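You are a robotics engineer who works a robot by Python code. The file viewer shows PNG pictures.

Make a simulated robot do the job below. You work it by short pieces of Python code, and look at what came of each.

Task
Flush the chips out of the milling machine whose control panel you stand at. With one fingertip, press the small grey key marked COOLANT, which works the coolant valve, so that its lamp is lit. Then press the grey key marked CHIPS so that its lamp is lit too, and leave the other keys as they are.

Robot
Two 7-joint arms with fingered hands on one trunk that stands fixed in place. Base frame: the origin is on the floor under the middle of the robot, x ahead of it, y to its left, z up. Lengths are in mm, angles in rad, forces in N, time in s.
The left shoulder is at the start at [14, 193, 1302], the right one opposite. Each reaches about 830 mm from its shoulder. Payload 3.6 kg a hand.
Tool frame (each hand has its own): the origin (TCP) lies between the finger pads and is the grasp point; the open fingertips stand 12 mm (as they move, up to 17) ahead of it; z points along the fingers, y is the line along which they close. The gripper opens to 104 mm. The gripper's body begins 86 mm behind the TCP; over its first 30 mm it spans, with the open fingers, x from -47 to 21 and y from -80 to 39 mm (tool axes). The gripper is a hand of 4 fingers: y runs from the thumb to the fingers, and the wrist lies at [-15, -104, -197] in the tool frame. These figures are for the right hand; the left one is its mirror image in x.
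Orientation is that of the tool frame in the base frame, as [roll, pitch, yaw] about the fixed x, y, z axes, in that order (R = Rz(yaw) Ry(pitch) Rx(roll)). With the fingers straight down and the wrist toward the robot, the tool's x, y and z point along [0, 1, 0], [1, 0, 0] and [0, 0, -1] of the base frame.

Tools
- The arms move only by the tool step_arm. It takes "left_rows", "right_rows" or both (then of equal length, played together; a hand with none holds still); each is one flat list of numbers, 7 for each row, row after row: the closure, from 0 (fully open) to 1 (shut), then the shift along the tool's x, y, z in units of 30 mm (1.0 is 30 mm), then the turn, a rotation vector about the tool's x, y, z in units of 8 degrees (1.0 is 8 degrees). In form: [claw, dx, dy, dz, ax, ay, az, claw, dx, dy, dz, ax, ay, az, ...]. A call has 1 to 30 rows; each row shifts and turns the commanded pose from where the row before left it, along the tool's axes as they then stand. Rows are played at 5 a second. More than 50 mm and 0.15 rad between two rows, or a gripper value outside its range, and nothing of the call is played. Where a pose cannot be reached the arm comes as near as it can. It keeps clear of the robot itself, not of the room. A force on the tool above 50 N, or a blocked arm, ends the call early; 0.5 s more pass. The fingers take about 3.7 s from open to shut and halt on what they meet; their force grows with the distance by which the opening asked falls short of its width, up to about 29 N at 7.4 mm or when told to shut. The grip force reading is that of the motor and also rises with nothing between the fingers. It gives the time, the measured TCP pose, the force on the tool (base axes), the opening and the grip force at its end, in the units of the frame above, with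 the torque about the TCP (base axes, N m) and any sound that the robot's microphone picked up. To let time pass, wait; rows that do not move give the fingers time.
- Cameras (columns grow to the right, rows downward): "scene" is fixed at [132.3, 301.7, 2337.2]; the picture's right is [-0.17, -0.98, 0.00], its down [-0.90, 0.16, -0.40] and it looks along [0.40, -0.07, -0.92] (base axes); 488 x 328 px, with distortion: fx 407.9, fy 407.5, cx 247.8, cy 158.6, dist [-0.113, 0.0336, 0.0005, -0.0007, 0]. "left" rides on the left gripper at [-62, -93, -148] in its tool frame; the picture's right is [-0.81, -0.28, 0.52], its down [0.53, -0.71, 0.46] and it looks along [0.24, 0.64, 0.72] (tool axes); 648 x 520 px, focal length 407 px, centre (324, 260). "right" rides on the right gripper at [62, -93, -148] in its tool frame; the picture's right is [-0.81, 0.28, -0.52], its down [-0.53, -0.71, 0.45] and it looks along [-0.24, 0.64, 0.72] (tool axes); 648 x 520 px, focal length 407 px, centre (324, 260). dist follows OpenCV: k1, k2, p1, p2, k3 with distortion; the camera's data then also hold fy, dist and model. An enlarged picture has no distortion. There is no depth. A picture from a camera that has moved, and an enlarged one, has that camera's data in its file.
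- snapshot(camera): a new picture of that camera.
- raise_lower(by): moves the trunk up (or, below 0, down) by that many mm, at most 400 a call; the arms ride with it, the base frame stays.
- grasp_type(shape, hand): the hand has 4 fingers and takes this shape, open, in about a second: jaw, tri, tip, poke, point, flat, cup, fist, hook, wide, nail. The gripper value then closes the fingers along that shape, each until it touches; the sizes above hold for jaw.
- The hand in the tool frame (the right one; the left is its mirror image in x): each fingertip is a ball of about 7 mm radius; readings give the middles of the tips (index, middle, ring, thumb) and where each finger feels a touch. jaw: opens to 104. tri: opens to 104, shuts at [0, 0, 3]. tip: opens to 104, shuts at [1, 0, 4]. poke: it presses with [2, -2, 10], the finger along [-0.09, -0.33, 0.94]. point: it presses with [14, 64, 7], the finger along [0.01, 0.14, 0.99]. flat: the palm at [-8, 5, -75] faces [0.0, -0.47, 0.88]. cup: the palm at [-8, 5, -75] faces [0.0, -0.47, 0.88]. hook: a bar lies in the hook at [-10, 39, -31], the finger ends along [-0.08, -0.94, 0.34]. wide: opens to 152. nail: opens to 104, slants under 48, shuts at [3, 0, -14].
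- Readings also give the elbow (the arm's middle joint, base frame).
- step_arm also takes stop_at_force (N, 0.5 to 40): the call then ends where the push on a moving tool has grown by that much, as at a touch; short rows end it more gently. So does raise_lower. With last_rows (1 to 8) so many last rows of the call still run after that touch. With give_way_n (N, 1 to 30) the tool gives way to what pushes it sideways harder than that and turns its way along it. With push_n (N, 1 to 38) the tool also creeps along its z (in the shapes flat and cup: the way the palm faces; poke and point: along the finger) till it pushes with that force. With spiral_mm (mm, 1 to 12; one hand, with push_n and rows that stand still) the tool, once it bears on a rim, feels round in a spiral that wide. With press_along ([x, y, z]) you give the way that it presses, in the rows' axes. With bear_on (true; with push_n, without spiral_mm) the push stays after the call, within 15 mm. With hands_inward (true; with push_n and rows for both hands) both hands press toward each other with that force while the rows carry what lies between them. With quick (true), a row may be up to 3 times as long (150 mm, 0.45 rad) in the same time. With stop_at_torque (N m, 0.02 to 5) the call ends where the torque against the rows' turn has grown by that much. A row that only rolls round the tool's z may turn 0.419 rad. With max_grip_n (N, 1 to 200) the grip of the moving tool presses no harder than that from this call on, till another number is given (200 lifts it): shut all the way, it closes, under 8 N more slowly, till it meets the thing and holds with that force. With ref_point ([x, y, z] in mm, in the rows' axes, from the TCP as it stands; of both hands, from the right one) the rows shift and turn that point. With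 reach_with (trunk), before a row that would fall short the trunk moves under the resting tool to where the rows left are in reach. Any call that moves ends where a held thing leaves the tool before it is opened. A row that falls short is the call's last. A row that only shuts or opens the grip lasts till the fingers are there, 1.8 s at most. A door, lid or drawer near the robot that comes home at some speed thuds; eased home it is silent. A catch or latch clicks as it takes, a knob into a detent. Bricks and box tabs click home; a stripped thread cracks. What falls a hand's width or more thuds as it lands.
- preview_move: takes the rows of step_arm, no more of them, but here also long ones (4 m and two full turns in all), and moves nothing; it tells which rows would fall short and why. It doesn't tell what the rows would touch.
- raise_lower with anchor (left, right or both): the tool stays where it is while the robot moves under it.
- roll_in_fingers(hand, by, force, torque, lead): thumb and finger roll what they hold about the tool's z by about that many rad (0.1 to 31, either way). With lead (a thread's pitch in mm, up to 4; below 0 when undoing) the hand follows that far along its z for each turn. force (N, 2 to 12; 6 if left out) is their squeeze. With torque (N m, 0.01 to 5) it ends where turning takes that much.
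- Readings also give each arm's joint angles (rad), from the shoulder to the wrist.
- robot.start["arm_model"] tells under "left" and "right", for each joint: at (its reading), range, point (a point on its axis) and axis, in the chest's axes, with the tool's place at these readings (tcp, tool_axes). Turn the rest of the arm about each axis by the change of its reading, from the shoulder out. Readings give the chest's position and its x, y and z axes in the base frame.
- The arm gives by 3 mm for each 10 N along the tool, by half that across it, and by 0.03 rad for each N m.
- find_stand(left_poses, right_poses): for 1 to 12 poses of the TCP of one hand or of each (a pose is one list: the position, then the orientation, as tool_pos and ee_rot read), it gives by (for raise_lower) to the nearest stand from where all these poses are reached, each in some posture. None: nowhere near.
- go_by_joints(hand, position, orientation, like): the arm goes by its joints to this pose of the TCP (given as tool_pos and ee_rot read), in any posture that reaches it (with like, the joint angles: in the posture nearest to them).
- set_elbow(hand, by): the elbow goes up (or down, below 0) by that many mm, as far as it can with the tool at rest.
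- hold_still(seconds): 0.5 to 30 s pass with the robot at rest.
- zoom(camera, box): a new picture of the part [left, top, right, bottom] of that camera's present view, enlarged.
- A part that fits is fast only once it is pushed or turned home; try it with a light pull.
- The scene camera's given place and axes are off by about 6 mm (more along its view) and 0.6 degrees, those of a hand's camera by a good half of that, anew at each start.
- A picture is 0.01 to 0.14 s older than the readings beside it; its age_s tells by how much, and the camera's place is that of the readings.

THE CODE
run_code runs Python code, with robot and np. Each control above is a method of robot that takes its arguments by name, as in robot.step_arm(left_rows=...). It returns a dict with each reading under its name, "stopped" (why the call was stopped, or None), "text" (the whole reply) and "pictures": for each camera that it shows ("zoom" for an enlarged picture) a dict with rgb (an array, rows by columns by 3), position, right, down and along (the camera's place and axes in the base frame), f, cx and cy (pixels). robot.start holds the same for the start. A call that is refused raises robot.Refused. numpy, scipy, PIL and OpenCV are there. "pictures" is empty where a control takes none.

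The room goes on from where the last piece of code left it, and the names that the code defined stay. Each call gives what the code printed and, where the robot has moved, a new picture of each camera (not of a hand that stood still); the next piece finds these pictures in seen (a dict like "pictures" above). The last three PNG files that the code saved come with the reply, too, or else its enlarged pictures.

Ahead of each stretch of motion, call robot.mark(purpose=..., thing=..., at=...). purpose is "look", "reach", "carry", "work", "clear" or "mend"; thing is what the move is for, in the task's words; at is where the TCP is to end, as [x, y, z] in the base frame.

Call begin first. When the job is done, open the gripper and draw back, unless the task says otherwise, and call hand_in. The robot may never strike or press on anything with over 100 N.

Request:
begin()

```text
The code runs in /workdir/runs/start0.
t: 0.0
left_tool_pos: [203.5, 290.9, 1615.5]
left_ee_rot: [-3.141, -0.002, 1.572]
left_force: [0.5, -0.8, -0.1]
left_ft_torque: [0.02, 0.0, -0.04]
left_finger_gap: 103.7
left_finger_force: 0.1
left_shape: jaw
left_fingertips: [[-6.3, 58.9, 3.1], [11.2, 58.5, 4.6], [28.2, 60.5, 0.0], [-0.1, -58.9, 1.8]]
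left_joint angles: [0.391, 2.468, 0.831, 1.185, 2.293, -1.977, 0.333]
left_elbow: [-21.8, 371.2, 1556.9]
right_tool_pos: [292.2, -0.1, 1614.9]
right_ee_rot: [3.139, -0.003, 1.574]
right_force: [-0.1, -0.5, -0.2]
right_ft_torque: [0.0, -0.02, -0.03]
right_finger_gap: 103.7
right_finger_force: 0.1
right_shape: jaw
right_fingertips: [[5.6, 57.8, 3.0], [-10.9, 59.4, 4.4], [-27.5, 59.0, 0.1], [1.0, -58.7, 1.2]]
right_joint angles: [2.96, 0.106, -1.499, 0.888, -1.182, 2.011, -2.25]
right_elbow: [124.0, -195.1, 1597.1]
trunk travel left (down, up): [-524.0, 13.0]
chest position: [-5.5, 0.1, 1305.8]
chest axes: [[0.9847, 0.0002, -0.1743], [-0.0002, 1.0, 0.0], [0.1743, 0.0, 0.9847]]
at 0 s; pictures: scene, right, left
```

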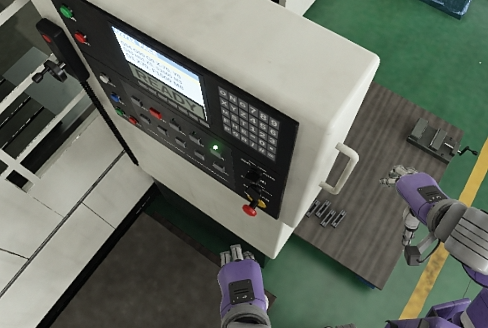

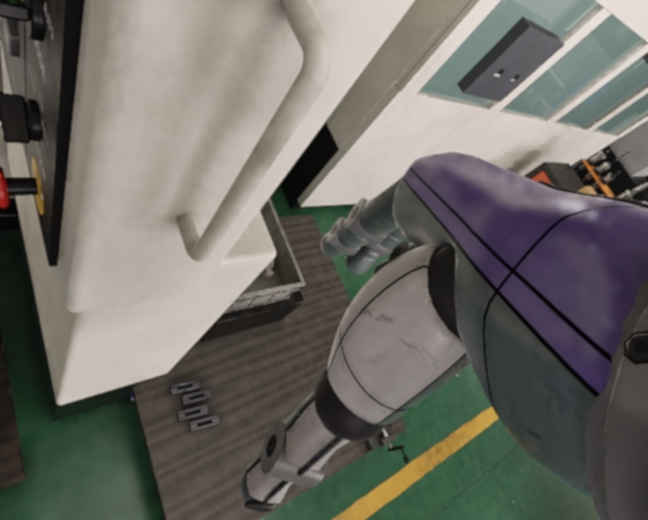

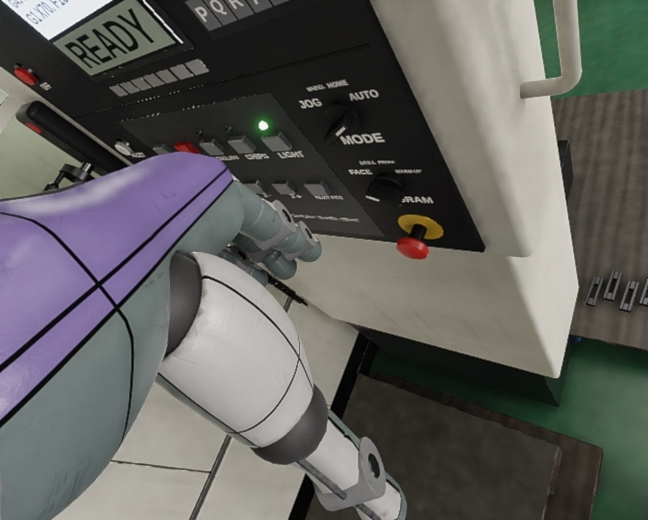

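```python
from PIL import Image
print(robot.start.keys())
for k,p in robot.start['pictures'].items():
    print(k,{a:b for a,b in p.items() if a!='rgb'})
print(robot.start['arm_model'])
z1=robot.zoom(camera='scene',box=[95,70,245,190])
print(z1['text'])
z2=robot.zoom(camera='left',box=[130,90,370,240])
print(z2['text'])
for n,z in (('z1',z1),('z2',z2)):
    p=z['pictures']['zoom']; print(p['rgb'].shape,{a:b for a,b in p.items() if a!='rgb'})
```

```text
dict_keys(['stopped', 'text', 't', 'left_tool_pos', 'left_ee_rot', 'left_force', 'left_ft_torque', 'left_finger_gap', 'left_finger_force', 'left_shape', 'left_fingertips', 'left_joint angles', 'left_elbow', 'right_tool_pos', 'right_ee_rot', 'right_force', 'right_ft_torque', 'right_finger_gap', 'right_finger_force', 'right_shape', 'right_fingertips', 'right_joint angles', 'right_elbow', 'trunk travel left (down, up)', 'chest position', 'chest axes', 'pictures', 'arm_model'])
scene {'position': array([ 132.3,  301.7, 2337.2]), 'right': array([-0.173 , -0.9849,  0.    ]), 'down': array([-0.9021,  0.1585, -0.4013]), 'along': array([ 0.3953, -0.0694, -0.9159]), 'f': 407.9, 'cx': 247.8, 'cy': 158.6, 'fy': 407.5, 'dist': array([-0.113 ,  0.0336,  0.0005, -0.0007,  0.    ]), 'model': 'radial', 'age_s': 0.042}
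right {'position': array([ 198.7,   63.1, 1761.4]), 'right': array([ 0.2764, -0.812 ,  0.514 ]), 'down': array([-0.7125, -0.532 , -0.4575]), 'along': array([ 0.6451, -0.2397, -0.7256]), 'f': 406.8, 'cx': 324.0, 'cy': 260.0, 'age_s': 0.019}
left {'position': array([ 109.8,  229.9, 1762.9]), 'right': array([-0.2754, -0.8105, -0.5169]), 'down': array([-0.7134,  0.5327, -0.4554]), 'along': array([ 0.6444,  0.2434, -0.7249]), 'f': 406.8, 'cx': 324.0, 'cy': 260.0, 'age_s': 0.045}
{'left': {'at': [0.39165, 2.46824, 0.83113, 1.18578, 2.29266, -1.97711, 0.33406], 'range': [[-1.15192, 2.96706], [-0.40143, 2.56563], [-2.56563, 2.56563], [0.03491, 2.51327], [-2.86234, 2.86234], [-2.00713, 2.00713], [-3.00197, 3.00197]], 'point': [[20.0, 124.6, 0.0], [20.0, 192.6, 0.0], [-8.0, 251.0, 67.6], [-60.1, 370.3, 245.4], [-45.2, 365.7, 340.7], [14.0, 306.8, 517.9], [54.2, 306.8, 480.4]], 'axis': [[0.0, -1.0, 0.0], [0.9242, 0.0, 0.3818], [0.2985, -0.6236, -0.7226], [0.8432, 0.527, -0.1064], [-0.3023, 0.3011, -0.9044], [-0.2236, -0.9447, -0.2398], [-0.7316, 0.0001, 0.6817]], 'slides': [False, False, False, False, False, False, False], 'tcp': [151.2, 291.7, 341.8], 'tool_axes': [[0.0, 1.0, -0.0002], [0.9847, 0.0, 0.1741], [0.1741, -0.0002, -0.9847]]}, 'right': {'at': [2.96008, 0.10629, -1.49924, 0.88855, -1.18194, 2.00992, -2.24903], 'range': [[-1.15192, 2.96706], [-0.40143, 2.56563], [-2.56563, 2.56563], [0.03491, 2.51327], [-2.86234, 2.86234], [-2.00713, 2.00713], [-3.00197, 3.00197]], 'point': [[20.0, -124.6, 0.0], [20.0, -192.6, 0.0], [36.8, -202.5, 91.5], [74.5, -196.8, 308.5], [86.3, -152.6, 393.7], [100.7, -15.0, 532.3], [141.0, -14.8, 494.8]], 'axis': [[0.0, -1.0, 0.0], [0.9836, 0.0, -0.1806], [0.1796, -0.1061, 0.978], [-0.9824, -0.0711, 0.1727], [0.0735, 0.7029, 0.7075], [-0.5313, 0.6279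, -0.5687], [0.7326, 0.0035, -0.6806]], 'slides': [False, False, False, False, False, False, False], 'tcp': [238.1, 0.8, 356.5], 'tool_axes': [[-0.0021, 1.0, 0.0029], [0.9845, 0.0016, 0.1755], [0.1755, 0.0032, -0.9845]]}}
2.67 times; it has an f, cx and cy of its own
2.70 times; it has an f, cx and cy of its own
(327, 488, 3) {'position': array([ 132.3,  301.7, 2337.2]), 'right': array([-0.173 , -0.9849,  0.    ]), 'down': array([-0.9021,  0.1585, -0.4013]), 'along': array([ 0.3953, -0.0694, -0.9159]), 'f': 1091.0, 'cx': 456.2, 'cy': 242.1, 'age_s': 0.042}
(520, 648, 3) {'position': array([ 109.8,  229.9, 1762.9]), 'right': array([-0.2754, -0.8105, -0.5169]), 'down': array([-0.7134,  0.5327, -0.4554]), 'along': array([ 0.6444,  0.2434, -0.7249]), 'f': 1098.5, 'cx': 523.8, 'cy': 516.5, 'age_s': 0.045}
at 0 s; pictures: 002_zoom.png, 003_zoom.png
```

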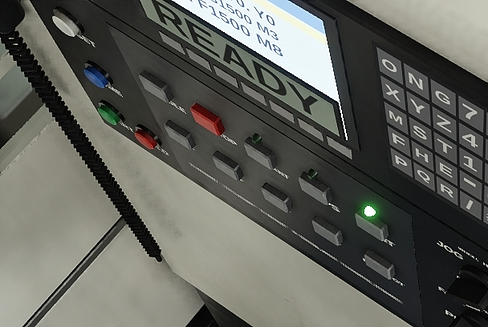

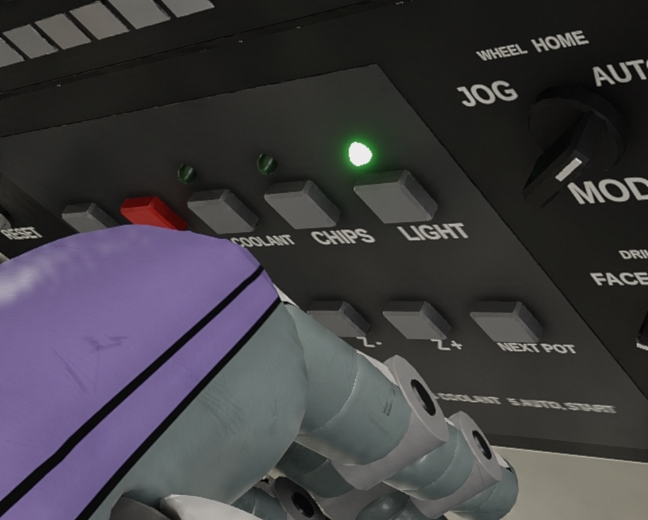

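```python
import cv2
def Z(cam,box,name=None,up=1):
    z=robot.zoom(camera=cam,box=box); p=z['pictures']['zoom']
    if name:
        im=p['rgb']
        if up!=1: im=cv2.resize(im,None,fx=up,fy=up,interpolation=cv2.INTER_CUBIC)
        Image.fromarray(im).save(name)
    print(name,p['rgb'].shape,p['f'],p['cx'],p['cy'])
    return p
sA=Z('scene',[155,112,236,167],'sA.png',2)
lA=Z('left',[190,100,310,180],'lA.png',1.5)
lB=Z('left',[240,150,380,240],'lB.png',1.5)
```

```text
sA.png (327, 488, 3) 2411.0 554.8 277.5
lA.png (520, 648, 3) 2197.0 723.6 908.0
lB.png (520, 648, 3) 1883.1 388.8 560.9
at 0 s; pictures: sA.png, lA.png, lB.png
```

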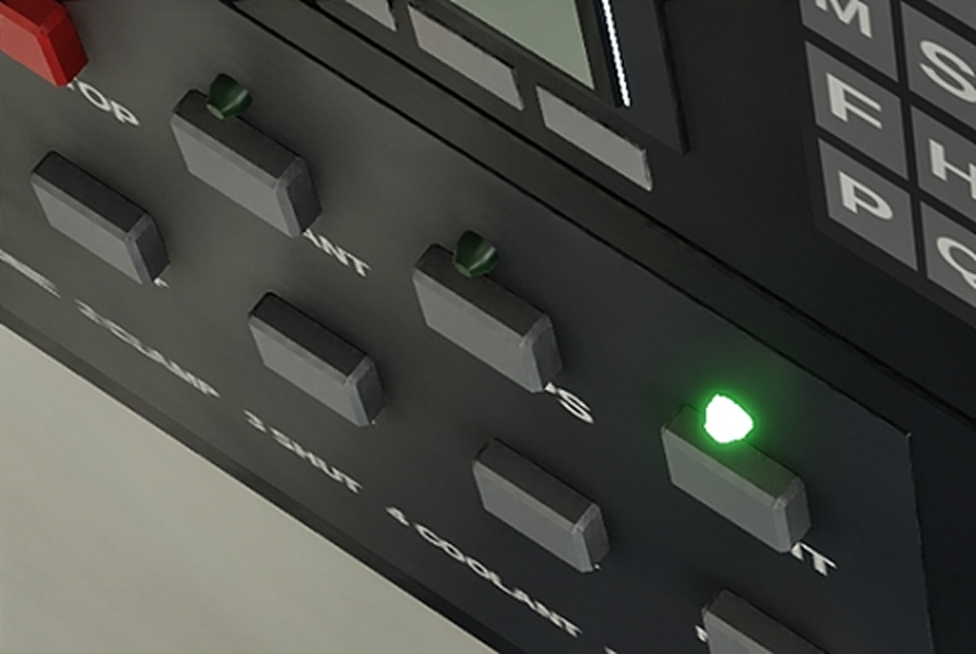

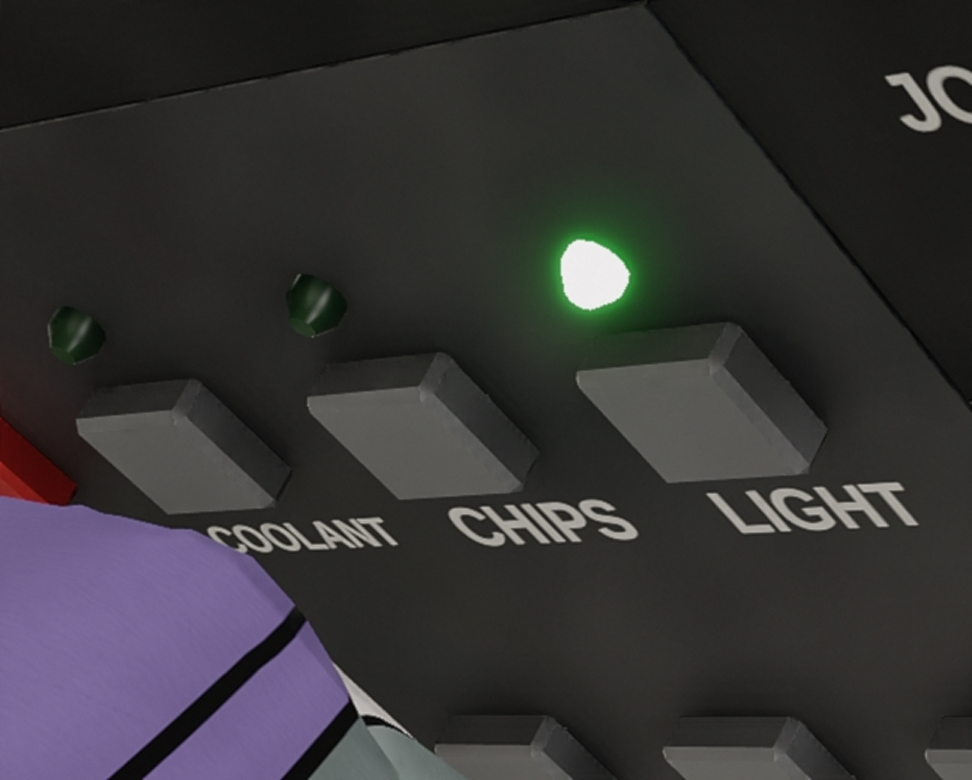

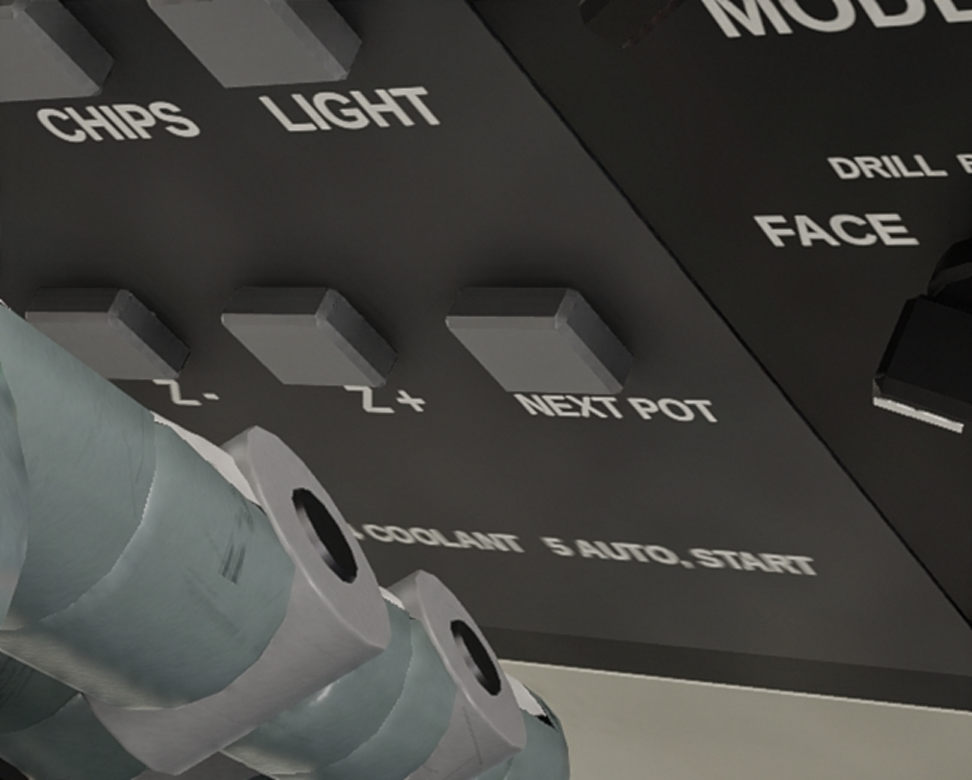

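```python
np.set_printoptions(precision=3,suppress=True)
def ray(p,u,v,up=1):
    u=(u+0.5)/up-0.5; v=(v+0.5)/up-0.5
    if 'dist' in p:
        K=np.array([[p['f'],0,p['cx']],[0,p['fy'],p['cy']],[0,0,1]])
        x,y=cv2.undistortPoints(np.array([[[u,v]]],float),K,np.array(p['dist']))[0,0]
    else:
        x=(u-p['cx'])/p['f']; y=(v-p['cy'])/p['f']
    d=np.array(p['along'])+x*np.array(p['right'])+y*np.array(p['down'])
    return np.array(p['position'],float),d/np.linalg.norm(d)
def tri(*rs):
    A=np.zeros((3,3));b=np.zeros(3)
    for o,d in rs:
        M=np.eye(3)-np.outer(d,d);A+=M;b+=M@o
    X=np.linalg.solve(A,b)
    return X,[round(float(np.linalg.norm(np.cross(X-o,d))),1) for o,d in rs]
def proj(p,X,up=1):
    d=np.array(X)-p['position']; z=d@p['along']; x=d@p['right']/z; y=d@p['down']/z
    if 'dist' in p:
        k1,k2,p1,p2,k3=p['dist']; r2=x*x+y*y; s=1+k1*r2+k2*r2*r2
        x,y=x*s+2*p1*x*y+p2*(r2+2*x*x),y*s+p1*(r2+2*y*y)+2*p2*x*y
    return np.array([(x*p['f']+p['cx']+.5)*up-.5,(y*p.get('fy',p['f'])+p['cy']+.5)*up-.5])
P={'coTL':((171,122),(79,428)),'coTR':((275,190),(177,421)),'coBR':((292,237),(268,507)),'coBL':((188,170),(165,514)),
'chTL':((413,280),(309,405)),'chTR':((520,347),(424,395)),'chBR':((534,391),(514,490)),'chBL':((428,326),(400,499)),
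'liTL':((661,440),(578,380)),'liTR':((775,510),(715,369)),'liBR':((785,551),(799,473)),'liBL':((672,482),(668,482)),
'lampco':((229,97),(76,335)),'lampch':((476,254),(316,305)),'lampli':((728,418),(594,274)),'corner':((909,435),(645,3))}
T={}
for k,(a,b) in P.items():
    T[k],e=tri(ray(sA,*a,2),ray(lA,*b,1.5)); print(k,T[k],e)
S0=robot.start['pictures']
for k in S0: Image.fromarray(cv2.resize(S0[k]['rgb'],None,fx=2,fy=2,interpolation=cv2.INTER_CUBIC)).save(k+'0.png')
```

```text
coTL [ 595.509  403.506 1535.441] [3.6, 3.6]
coTR [ 578.155  385.715 1534.695] [3.5, 3.5]
coBR [ 578.732  385.867 1514.199] [3.8, 3.8]
coBL [ 595.795  404.218 1515.401] [4.1, 4.1]
chTL [ 554.648  362.186 1535.361] [3.3, 3.3]
chTR [ 538.15   344.28  1534.143] [3.2, 3.2]
chBR [ 538.734  344.341 1513.466] [3.8, 3.8]
chBL [ 555.223  362.487 1514.437] [3.9, 3.9]
liTL [ 514.838  321.066 1534.324] [3.1, 3.1]
liTR [ 497.979  302.57  1532.922] [3.2, 3.2]
liBR [ 498.274  302.672 1512.701] [4.0, 4.0]
liBL [ 515.769  321.232 1513.058] [3.7, 3.7]
lampco [ 591.023  390.799 1549.112] [3.7, 3.7]
lampch [ 551.153  349.479 1548.238] [3.5, 3.5]
lampli [ 510.961  308.54  1547.15 ] [3.4, 3.4]
corner [ 485.238  277.749 1583.44 ] [3.0, 3.0]
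at 0 s; pictures: scene0.png, right0.png, left0.png
```

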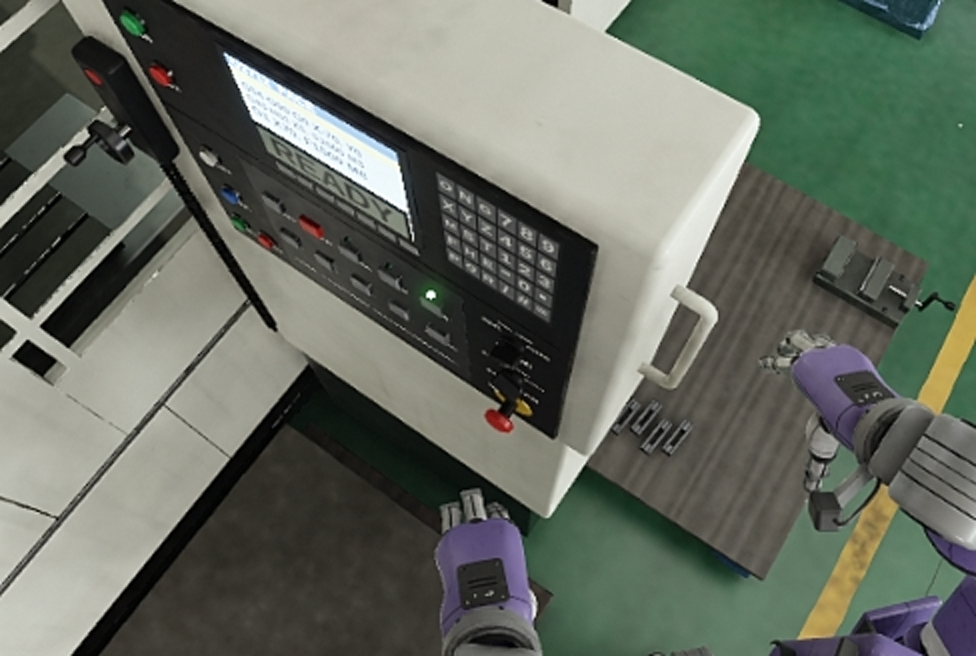

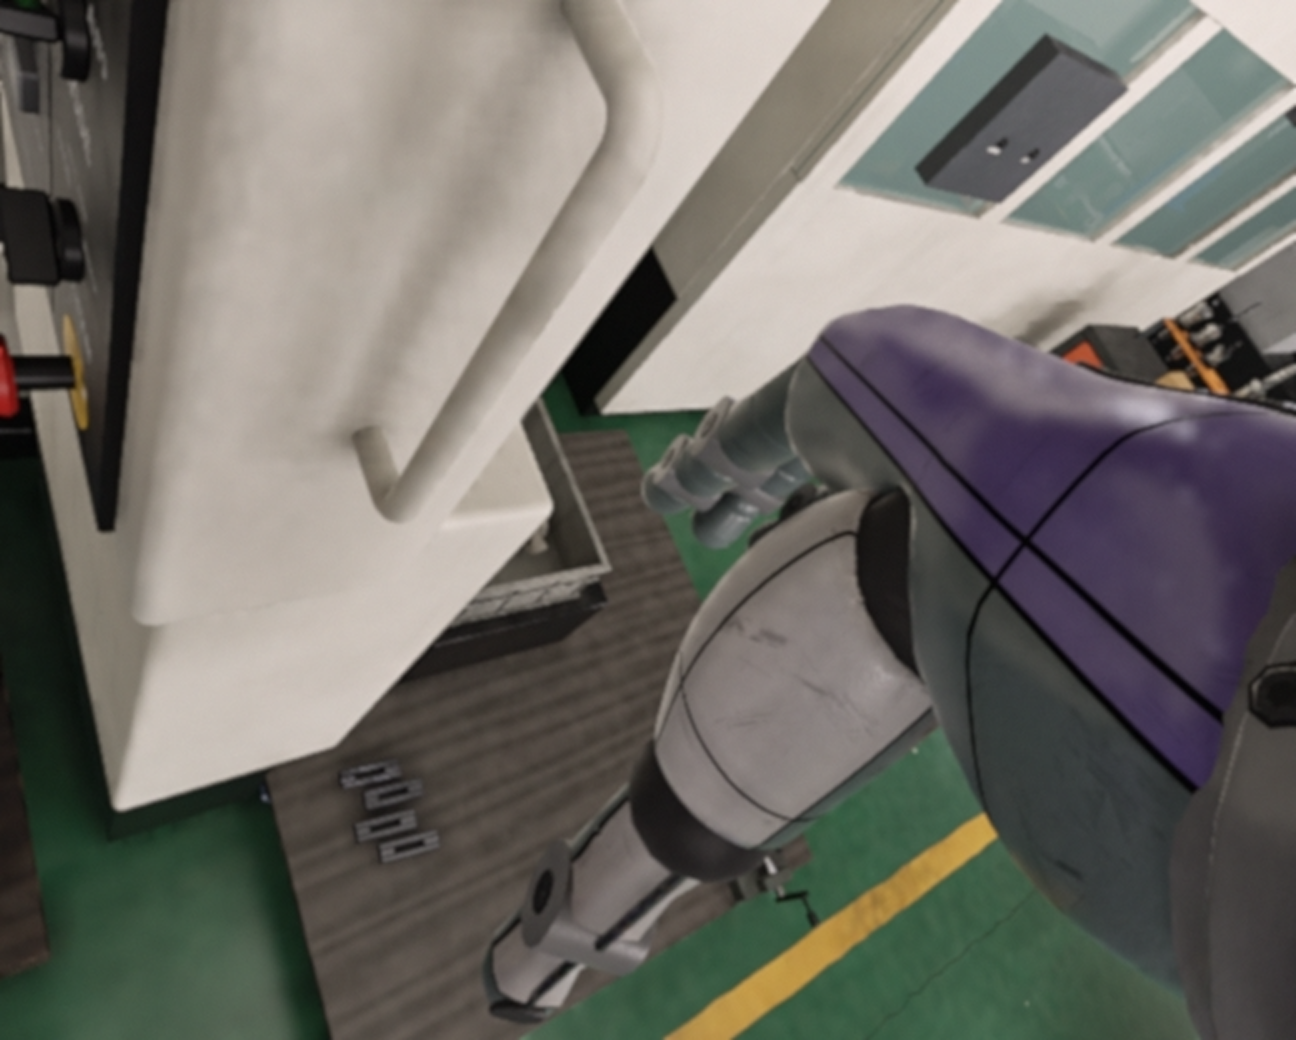

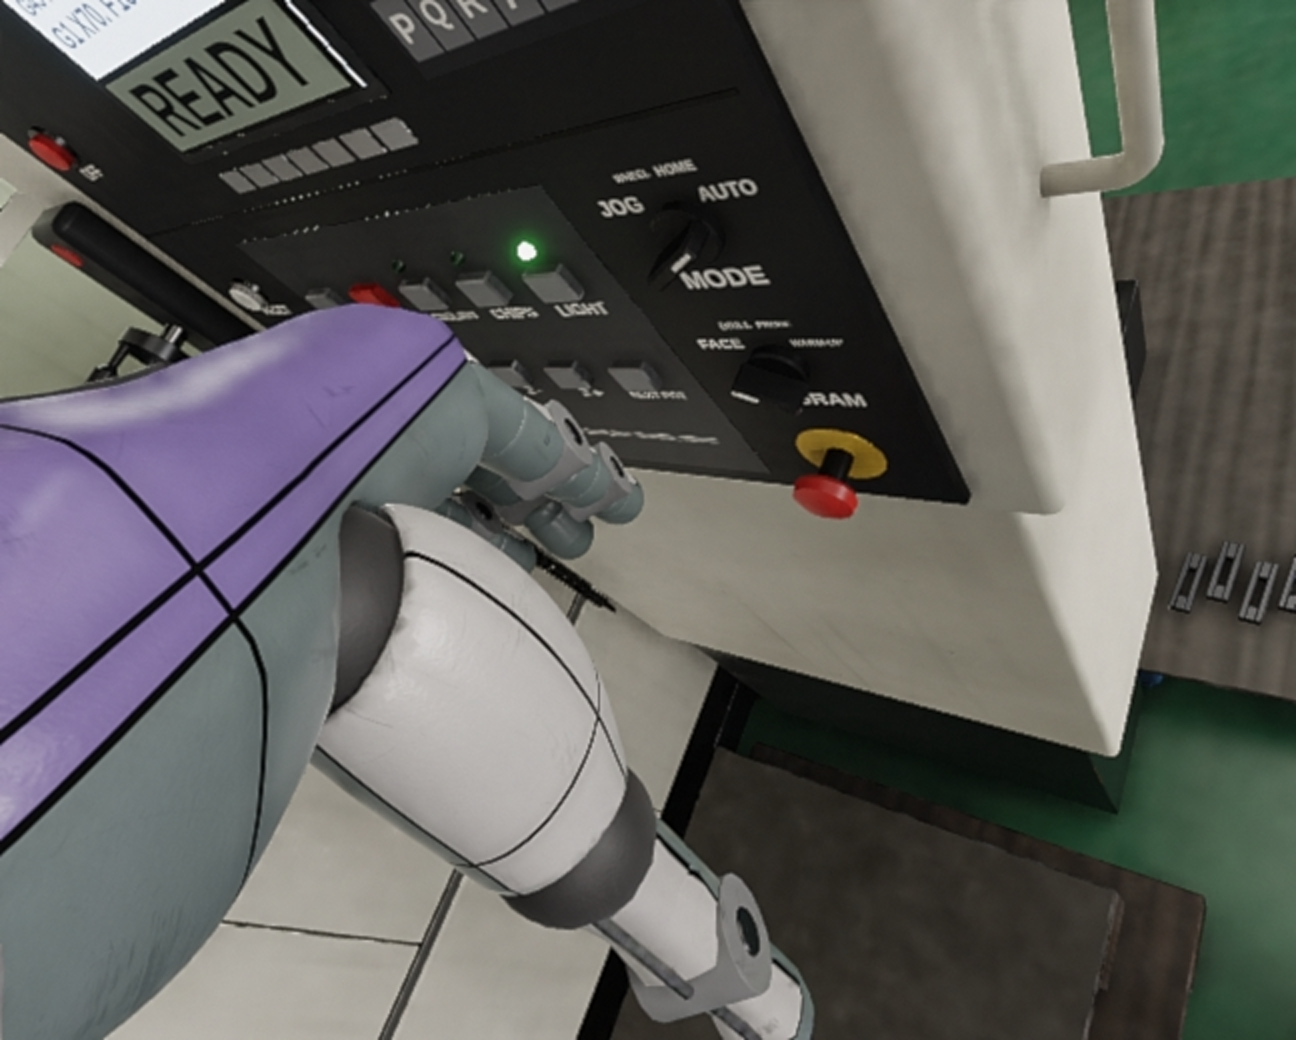

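```python
from scipy.spatial.transform import Rotation as Rot, Slerp
co=np.mean([T[k] for k in T if k[:2]=='co' and k!='corner'],0); ch=np.mean([T[k] for k in T if k[:2]=='ch'],0); li=np.mean([T[k] for k in T if k[:2]=='li'],0)
u=co-li;u[2]=0;u/=np.linalg.norm(u); n=np.array([u[1],-u[0],0]); up=np.array([0,0,1.])
print(co,ch,li,u,n)
def pose(r,h='left'): return np.array(r[h+'_tool_pos'],float),Rot.from_euler('xyz',r[h+'_ee_rot']).as_matrix()
p0,R0=pose(robot.start)
tipT=np.array([-14,64,7.]); fT=np.array([-0.01,0.14,0.99]); fT/=np.linalg.norm(fT)
def orient(roll_deg,dT):
    # tool direction dT goes along n; roll 0: thumb side up, 90: back of hand up
    dT=dT/np.linalg.norm(dT); yT=np.array([0,1.,0]); yT=yT-dT*(yT@dT); yT/=np.linalg.norm(yT); xT=np.cross(yT,dT)
    a=np.radians(roll_deg); yB=np.cos(a)*u+np.sin(a)*up; xB=np.cross(yB,n)
    return np.c_[xB,yB,n]@np.c_[xT,yT,dT].T
def rows_from(poses,claw=0):
    out=[]
    for (pa,Ra),(pb,Rb) in zip(poses[:-1],poses[1:]):
        out+= [claw]+list(Ra.T@(pb-pa)/30)+list(Rot.from_matrix(Ra.T@Rb).as_rotvec()/np.radians(8))
    return [float(x) for x in out]
def line(pa,Ra,pb,Rb,N,ease=True):
    s=np.linspace(0,1,N+1)
    if ease: s=0.35*s+0.65*(0.5-0.5*np.cos(np.pi*s))
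    s=np.clip(s,0,1)
    sl=Slerp([0,1],Rot.from_matrix([Ra,Rb]))
    return [(pa+(pb-pa)*t,sl(t).as_matrix()) for t in s]
for roll in (0,20,40,60):
    R1=orient(roll,np.array([0,0.25,0.97]))
    p1=co-60*n-R1@tipT
    ps=line(p0,R0,p1,R1,16)+[(co+5*n-R1@tipT,R1),(co-30*n-R1@tipT,R1),(ch-30*n-R1@tipT,R1),(ch+5*n-R1@tipT,R1)]
    print(roll,'angle',np.degrees(Rot.from_matrix(R0.T@R1).magnitude()),'p1',p1,'wrist',p1+R1@[15,-104,-197],'cam',p1+R1@[-62,-93,-148])
    r=robot.preview_move(left_rows=rows_from(ps)); print(r['text']); 
print(r.keys())
```

```text
[ 587.048  394.827 1524.934] [ 546.689  353.324 1524.352] [ 506.715  311.885 1523.251] [0.696 0.718 0.   ] [ 0.718 -0.696  0.   ]
0 angle 94.31299612141972 p1 [ 485.705  409.136 1510.934] wrist [ 294.172  522.89  1495.934] cam [ 329.13   486.836 1572.934]
every row is in reach
left fingertips at the last pose, as now bent (base frame): [[543.0, 350.0, 1516.0], [544.0, 350.0, 1499.0], [543.0, 354.0, 1482.0], [442.0, 290.0, 1510.0]]
20 angle 85.99749175399495 p1 [ 491.563  415.185 1491.18 ] wrist [ 305.762  534.857 1459.456] cam [ 322.464  479.953 1531.272]
every row is in reach
left fingertips at the last pose, as now bent (base frame): [[545.0, 352.0, 1516.0], [550.0, 356.0, 1500.0], [553.0, 364.0, 1484.0], [451.0, 299.0, 1471.0]]
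40 angle 80.98044212837128 p1 [ 501.769  425.722 1475.496] wrist [ 325.333  555.064 1430.875] cam [ 326.113  483.721 1488.846]
left hand would fall short: row 16 (row 16: joint 5 at its end (1 is at the shoulder); short by 8.0 mm and 0.035 rad; another posture of the arm reaches the last pose; with reach_with the robot looks for a place from which the rows are in reach)
left fingertips at the last pose, as now bent (base frame): [[547.0, 355.0, 1515.0], [556.0, 362.0, 1503.0], [562.0, 374.0, 1491.0], [468.0, 316.0, 1438.0]]
60 angle 79.9085726238932 p1 [ 515.091  439.476 1465.776] wrist [ 350.525  581.073 1413.639] cam [ 339.638  497.685 1450.773]
left hand would fall short: row 14, 15, 16, 17, 18, 19, 20 (row 14: joint 5 at its end (1 is at the shoulder); short by 13.0 mm and 0.052 rad; another posture of the arm reaches the last pose; with reach_with the robot looks for a place from which the rows are in reach)
left fingertips at the last pose, as now bent (base frame): [[549.0, 357.0, 1516.0], [561.0, 367.0, 1508.0], [569.0, 381.0, 1502.0], [492.0, 341.0, 1415.0]]
dict_keys(['stopped', 'text', 'left hand would fall short', 'left fingertips at the last pose, as now bent (base frame)', 'pictures'])
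at 0 s; pictures: scene
```

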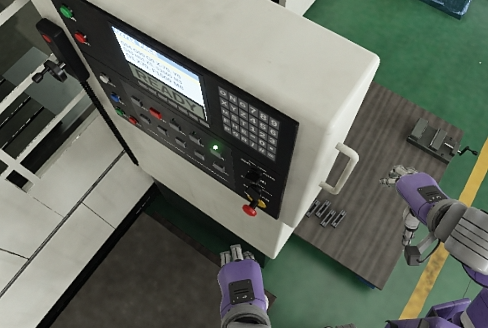

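```python
def atz(r,z): o,d=r; return o+d*(z-o[2])/d[2]
for px in [(305,372),(60,650),(250,305),(0,600),(80,365),(0,315),(130,130),(90,45)]:
    print(px,[atz(ray(S0['scene'],*px,2),z).round(0) for z in (0,150,800,1200,1500)])
for px in [(720,660),(690,800)]:
    print('L',px,[atz(ray(S0['left'],*px,2),z).round(0) for z in (0,150)])
print('estop',tri(ray(S0['scene'],498,421,2),ray(S0['left'],824,499,2)))
print('mode',tri(ray(S0['scene'],500,358,2),ray(S0['left'],680,262,2)))
AM=robot.start['arm_model']['left']
C=np.array(robot.start['chest axes']).T; c0=np.array(robot.start['chest position'])
def fk(q,C=C,c0=c0):
    R=np.eye(3);t=np.zeros(3);pts=[]
    for i in range(7):
        a=np.array(AM['axis'][i]);p=np.array(AM['point'][i]);pts.append(c0+C@(R@p+t))
        Ri=Rot.from_rotvec(a/np.linalg.norm(a)*(q[i]-AM['at'][i])).as_matrix()
        t=R@(p-Ri@p)+t;R=R@Ri
    return c0+C@(R@np.array(AM['tcp'])+t),C@R@np.array(AM['tool_axes']).T,pts
q=np.array(robot.start['left_joint angles']);print(fk(q))
lo,hi=np.array(AM['range']).T
from scipy.optimize import least_squares
def ik(p,R,q0):
    def f(q):
        a,B,_=fk(q); return np.r_[(a-p),300*Rot.from_matrix(R.T@B).as_rotvec(),5*(q-q0),0.8*(q-(lo+hi)/2)]
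    return least_squares(f,np.clip(q0,lo+1e-4,hi-1e-4),bounds=(lo,hi)).x
for roll in (-15,0,15):
    R1=orient(roll,np.array([0,0.25,0.97])); p1=co-60*n-R1@tipT
    ps=line(p0,R0,p1,R1,8)+[(co+5*n-R1@tipT,R1),(ch+5*n-R1@tipT,R1)]
    qq=q.copy(); print('roll',roll)
    for p,R in ps:
        qq=ik(p,R,qq);a,B,pts=fk(qq);print(qq.round(2),'elbow',pts[3].round(0),'wrist',pts[5].round(0),'tipgap',round((co-(p+R@tipT))@n))
```

```text
(305, 372) [array([1063.,  731.,    0.]), array([1004.,  704.,  150.]), array([745., 584., 800.]), array([ 585.,  511., 1200.]), array([ 466.,  456., 1500.])]
(60, 650) [array([ 362., 1484.,    0.]), array([ 347., 1408.,  150.]), array([ 283., 1080.,  800.]), array([ 244.,  877., 1200.]), array([ 214.,  725., 1500.])]
(250, 305) [array([1320.,  888.,    0.]), array([1244.,  850.,  150.]), array([913., 687., 800.]), array([ 710.,  587., 1200.]), array([ 558.,  512., 1500.])]
(0, 600) [array([ 522., 1663.,    0.]), array([ 497., 1575.,  150.]), array([ 389., 1197.,  800.]), array([ 322.,  964., 1200.]), array([ 272.,  789., 1500.])]
(80, 365) [array([1207., 1438.,    0.]), array([1138., 1365.,  150.]), array([ 839., 1049.,  800.]), array([ 655.,  854., 1200.]), array([ 517.,  709., 1500.])]
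(0, 315) [array([1431., 1715.,    0.]), array([1347., 1624.,  150.]), array([ 986., 1231.,  800.]), array([ 764.,  989., 1200.]), array([ 597.,  808., 1500.])]
(130, 130) [array([2094., 1291.,    0.]), array([1968., 1227.,  150.]), array([1422.,  952.,  800.]), array([1087.,  783., 1200.]), array([ 835.,  656., 1500.])]
(90, 45) [array([2538., 1461.,    0.]), array([2384., 1387.,  150.]), array([1715., 1064.,  800.]), array([1303.,  866., 1200.]), array([ 994.,  717., 1500.])]
L (720, 660) [array([1144.,  777.,    0.]), array([1056.,  731.,  150.])]
L (690, 800) [array([858., 978.,   0.]), array([794., 914., 150.])]
estop (array([ 419.317,  253.193, 1342.615]), [4.7, 4.7])
mode (array([ 430.605,  245.514, 1539.175]), [0.3, 0.3])
(array([ 203.103,  291.97 , 1615.988]), array([[ 0.001,  1.   , -0.001],
       [ 1.   , -0.001, -0.001],
       [-0.001, -0.001, -1.   ]]), [array([  14.169,  124.704, 1302.314]), array([  14.155,  192.704, 1302.314]), array([  -1.596,  251.116, 1373.757]), array([ -21.803,  370.452, 1557.902]), array([   9.511,  365.944, 1649.14 ]), array([  98.77 ,  307.223, 1813.334]), array([ 131.805,  307.182, 1769.391])])
roll -15
[ 0.39  2.47  0.83  1.19  2.29 -1.97  0.34] elbow [ -22.  370. 1558.] wrist [  99.  305. 1813.] tipgap 148
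[ 0.38  2.42  0.8   1.2   2.31 -1.91  0.41] elbow [ -16.  383. 1549.] wrist [ 114.  331. 1802.] tipgap 140
[ 0.36  2.33  0.77  1.22  2.32 -1.81  0.53] elbow [  -7.  405. 1532.] wrist [ 137.  372. 1780.] tipgap 129
[ 0.34  2.21  0.73  1.26  2.33 -1.65  0.68] elbow [   4.  432. 1504.] wrist [ 166.  420. 1744.] tipgap 115
[ 0.31  2.07  0.68  1.32  2.33 -1.46  0.85] elbow [  14.  458. 1469.] wrist [ 196.  464. 1694.] tipgap 101
[ 0.28  1.94  0.63  1.38  2.31 -1.24  1.01] elbow [  24.  477. 1433.] wrist [ 227.  496. 1639.] tipgap 87
[ 0.24  1.85  0.59  1.43  2.31 -1.02  1.15] elbow [  32.  489. 1404.] wrist [ 254.  514. 1587.] tipgap 75
[ 0.19  1.8   0.56  1.46  2.32 -0.83  1.25] elbow [  38.  493. 1387.] wrist [ 277.  520. 1548.] tipgap 66
[ 0.14  1.78  0.54  1.47  2.35 -0.71  1.3 ] elbow [  42.  495. 1381.] wrist [ 291.  520. 1526.] tipgap 60
[-0.08  1.93  0.62  1.47  2.46 -0.52  1.29] elbow [  69.  479. 1417.] wrist [ 338.  475. 1526.] tipgap -5
[ 0.25  1.92  0.35  1.73  2.25 -0.45  1.58] elbow [  33.  483. 1419.] wrist [ 298.  434. 1525.] tipgap -5
roll 0
[ 0.39  2.47  0.83  1.19  2.29 -1.97  0.34] elbow [ -22.  370. 1558.] wrist [  99.  305. 1813.] tipgap 148
[ 0.39  2.41  0.81  1.22  2.3  -1.9   0.4 ] elbow [ -18.  386. 1547.] wrist [ 112.  331. 1800.] tipgap 140
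[ 0.38  2.3   0.78  1.27  2.3  -1.78  0.51] elbow [ -10.  411. 1526.] wrist [ 133.  371. 1775.] tipgap 128
[ 0.36  2.16  0.74  1.33  2.29 -1.61  0.64] elbow [  -1.  440. 1494.] wrist [ 160.  418. 1734.] tipgap 113
[ 0.35  2.01  0.69  1.41  2.26 -1.4   0.77] elbow [  11.  468. 1452.] wrist [ 190.  462. 1680.] tipgap 98
[ 0.32  1.86  0.64  1.47  2.23 -1.17  0.89] elbow [  22.  487. 1410.] wrist [ 222.  495. 1619.] tipgap 85
[ 0.26  1.75  0.6   1.51  2.23 -0.94  0.98] elbow [  32.  497. 1377.] wrist [ 252.  514. 1564.] tipgap 74
[ 0.19  1.71  0.56  1.53  2.27 -0.74  1.02] elbow [  38.  500. 1360.] wrist [ 278.  521. 1521.] tipgap 65
[ 0.13  1.7   0.55  1.53  2.34 -0.6   1.01] elbow [  42.  500. 1355.] wrist [ 294.  523. 1496.] tipgap 60
[-0.14  1.86  0.65  1.53  2.5  -0.4   0.96] elbow [  69.  487. 1396.] wrist [ 340.  478. 1496.] tipgap -5
[ 0.31  1.9   0.21  1.78  2.35 -0.27  1.21] elbow [  28.  486. 1411.] wrist [ 300.  436. 1495.] tipgap -5
roll 15
[ 0.39  2.47  0.83  1.19  2.29 -1.97  0.34] elbow [ -22.  370. 1558.] wrist [  99.  305. 1813.] tipgap 148
[ 0.39  2.4   0.81  1.23  2.3  -1.89  0.39] elbow [ -19.  388. 1545.] wrist [ 110.  331. 1798.] tipgap 139
[ 0.39  2.28  0.78  1.3   2.29 -1.75  0.48] elbow [ -12.  416. 1521.] wrist [ 129.  370. 1769.] tipgap 127
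[ 0.39  2.12  0.75  1.39  2.25 -1.57  0.59] elbow [  -3.  448. 1483.] wrist [ 155.  417. 1724.] tipgap 112
[ 0.37  1.95  0.7   1.47  2.21 -1.35  0.68] elbow [  10.  476. 1436.] wrist [ 186.  462. 1666.] tipgap 96
[ 0.33  1.79  0.66  1.53  2.17 -1.11  0.75] elbow [  24.  494. 1389.] wrist [ 220.  496. 1601.] tipgap 83
[ 0.26  1.68  0.61  1.55  2.2  -0.87  0.76] elbow [  34.  501. 1355.] wrist [ 254.  518. 1541.] tipgap 72
[ 0.17  1.65  0.56  1.54  2.33 -0.65  0.69] elbow [  39.  503. 1341.] wrist [ 283.  527. 1495.] tipgap 65
[ 0.06  1.65  0.56  1.53  2.51 -0.51  0.56] elbow [  43.  502. 1340.] wrist [ 301.  531. 1468.] tipgap 60
[-0.26  1.81  0.74  1.53  2.73 -0.33  0.43] elbow [  73.  491. 1378.] wrist [ 348.  486. 1468.] tipgap -5
[ 0.28  1.83  0.2   1.79  2.62 -0.18  0.63] elbow [  33.  493. 1391.] wrist [ 308.  445. 1467.] tipgap -5
at 0 s; pictures: none, as the robot has not moved
```

```python
R1=orient(0,np.array([0,0.25,0.97])); p1=co-60*n-R1@tipT
robot.mark(purpose='reach',thing='COOLANT key',at=[float(x) for x in p1])
r=robot.grasp_type(shape='point',hand='left'); print(r['text'])
pa,Ra=pose(r)
r=robot.step_arm(left_rows=rows_from(line(pa,Ra,p1,R1,17))); print(r['text'])
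rA=r
```

```text
t: 1.6
left_tool_pos: [203.4, 290.9, 1615.5]
left_ee_rot: [-3.141, -0.002, 1.572]
left_force: [-1.0, 0.6, -0.4]
left_ft_torque: [0.01, -0.02, 0.06]
left_finger_gap: 0.2
left_finger_force: 0.0
left_shape: point
left_fingertips: [[-13.6, 64.4, 1.2], [10.0, -7.8, -51.3], [24.5, -10.1, -59.2], [-20.1, 34.0, -26.7]]
left_joint angles: [0.393, 2.468, 0.831, 1.185, 2.293, -1.977, 0.333]
left_elbow: [-21.8, 371.2, 1556.9]
right_tool_pos: [292.1, -0.2, 1615.0]
right_ee_rot: [3.139, -0.003, 1.574]
right_force: [-0.7, 0.5, 0.3]
right_ft_torque: [0.02, 0.01, -0.03]
right_finger_gap: 103.7
right_finger_force: 0.1
right_shape: jaw
right_fingertips: [[5.6, 57.8, 3.0], [-10.9, 59.4, 4.4], [-27.5, 59.0, 0.1], [1.0, -58.7, 1.2]]
right_joint angles: [2.96, 0.106, -1.499, 0.888, -1.182, 2.011, -2.25]
right_elbow: [124.0, -195.1, 1597.1]
trunk travel left (down, up): [-524.0, 13.0]
chest position: [-5.6, 0.1, 1305.8]
chest axes: [[0.9847, 0.0, -0.1742], [0.0, 1.0, 0.0], [0.1742, 0.0, 0.9847]]
t: 5.5
left_tool_pos: [487.3, 409.2, 1511.5]
left_ee_rot: [-0.564, 1.568, -1.586]
left_force: [0.3, 0.0, -0.8]
left_ft_torque: [0.0, 0.02, 0.0]
left_finger_gap: 0.2
left_finger_force: 0.1
left_shape: point
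left_fingertips: [[-13.7, 62.0, 0.3], [9.8, -7.1, -56.7], [25.5, -9.5, -62.1], [-18.0, 30.8, -27.0]]
left_joint angles: [0.096, 1.693, 0.581, 1.524, 2.339, -0.604, 1.012]
left_elbow: [44.6, 499.5, 1354.7]
right_tool_pos: [292.2, -0.0, 1614.9]
right_ee_rot: [3.139, -0.003, 1.574]
right_force: [0.6, 0.1, -0.2]
right_ft_torque: [0.0, 0.0, 0.01]
right_finger_gap: 103.7
right_finger_force: 0.2
right_shape: jaw
right_fingertips: [[5.6, 57.8, 3.0], [-10.9, 59.4, 4.4], [-27.5, 59.0, 0.1], [1.0, -58.7, 1.2]]
right_joint angles: [2.96, 0.106, -1.499, 0.888, -1.182, 2.011, -2.25]
right_elbow: [124.0, -195.1, 1597.1]
left joints allow a turn about the tool's z of: [0.349, -1.396]
trunk travel left (down, up): [-524.0, 13.0]
chest position: [-5.5, 0.2, 1305.8]
chest axes: [[0.9847, 0.0, -0.1744], [0.0, 1.0, -0.0001], [0.1744, 0.0001, 0.9847]]
at 5 s; pictures: scene, left
```

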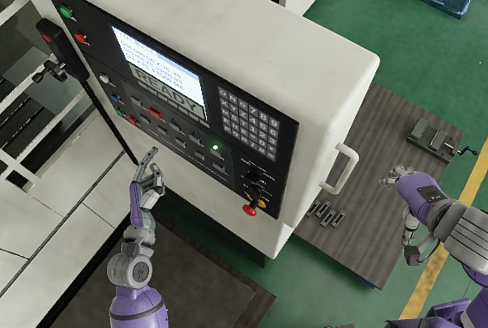

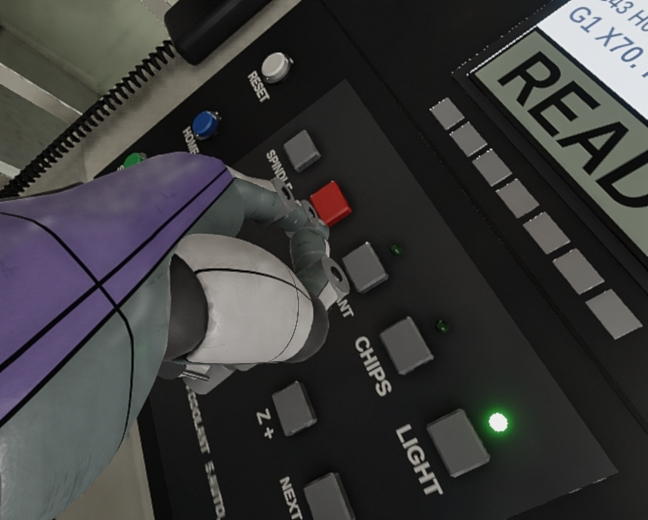

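```python
lC=Z('left',[325,230,465,385],'lC.png',1.5)
lD=Z('left',[400,390,540,500],'lD.png',1.5)
lE=Z('left',[260,170,400,310],'lE.png',1.5)
pA,RA=pose(rA)
tipc=pA+RA@np.array(rA['left_fingertips'][0]); print(tipc, proj(lE,tipc,1.5), proj(lE,pA+RA@np.array(rA['left_fingertips'][3]),1.5))
for k in T: print(k,proj(lC,T[k],1.5),proj(lD,T[k],1.5))
```

```text
lC.png (520, 648, 3) 1364.9 85.8 100.6
lD.png (520, 648, 3) 1883.1 -351.8 -596.3
lE.png (520, 648, 3) 1511.1 301.7 334.3
[ 540.353  441.325 1525.108] [421.66  335.617] [388.806 392.606]
coTL [343.922  54.885] [ -230.862 -1027.013]
coTR [422.427 206.76 ] [-122.551 -817.476]
coBR [291.332 284.475] [-303.417 -710.256]
coBL [219.785 128.453] [-402.128 -925.514]
chTL [548.831 423.253] [  51.843 -518.789]
chTR [640.673 606.636] [ 178.555 -265.783]
chBR [490.534 684.683] [ -28.586 -158.105]
chBL [403.759 501.845] [-148.307 -410.36 ]
liTL [790.125 873.048] [384.747 101.775]
liTR [ 905.765 1105.141] [544.292 421.985]
liBR [ 736.242 1179.958] [310.407 525.206]
liBL [621.148 949.272] [151.617 206.938]
lampco [483.498  84.155] [ -38.294 -986.63 ]
lampch [698.756 460.414] [ 258.69 -467.52]
lampli [959.765 921.527] [618.794 168.659]
corner [1534.044 1154.45 ] [1411.104  490.015]
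at 5 s; pictures: lC.png, lD.png, lE.png
```

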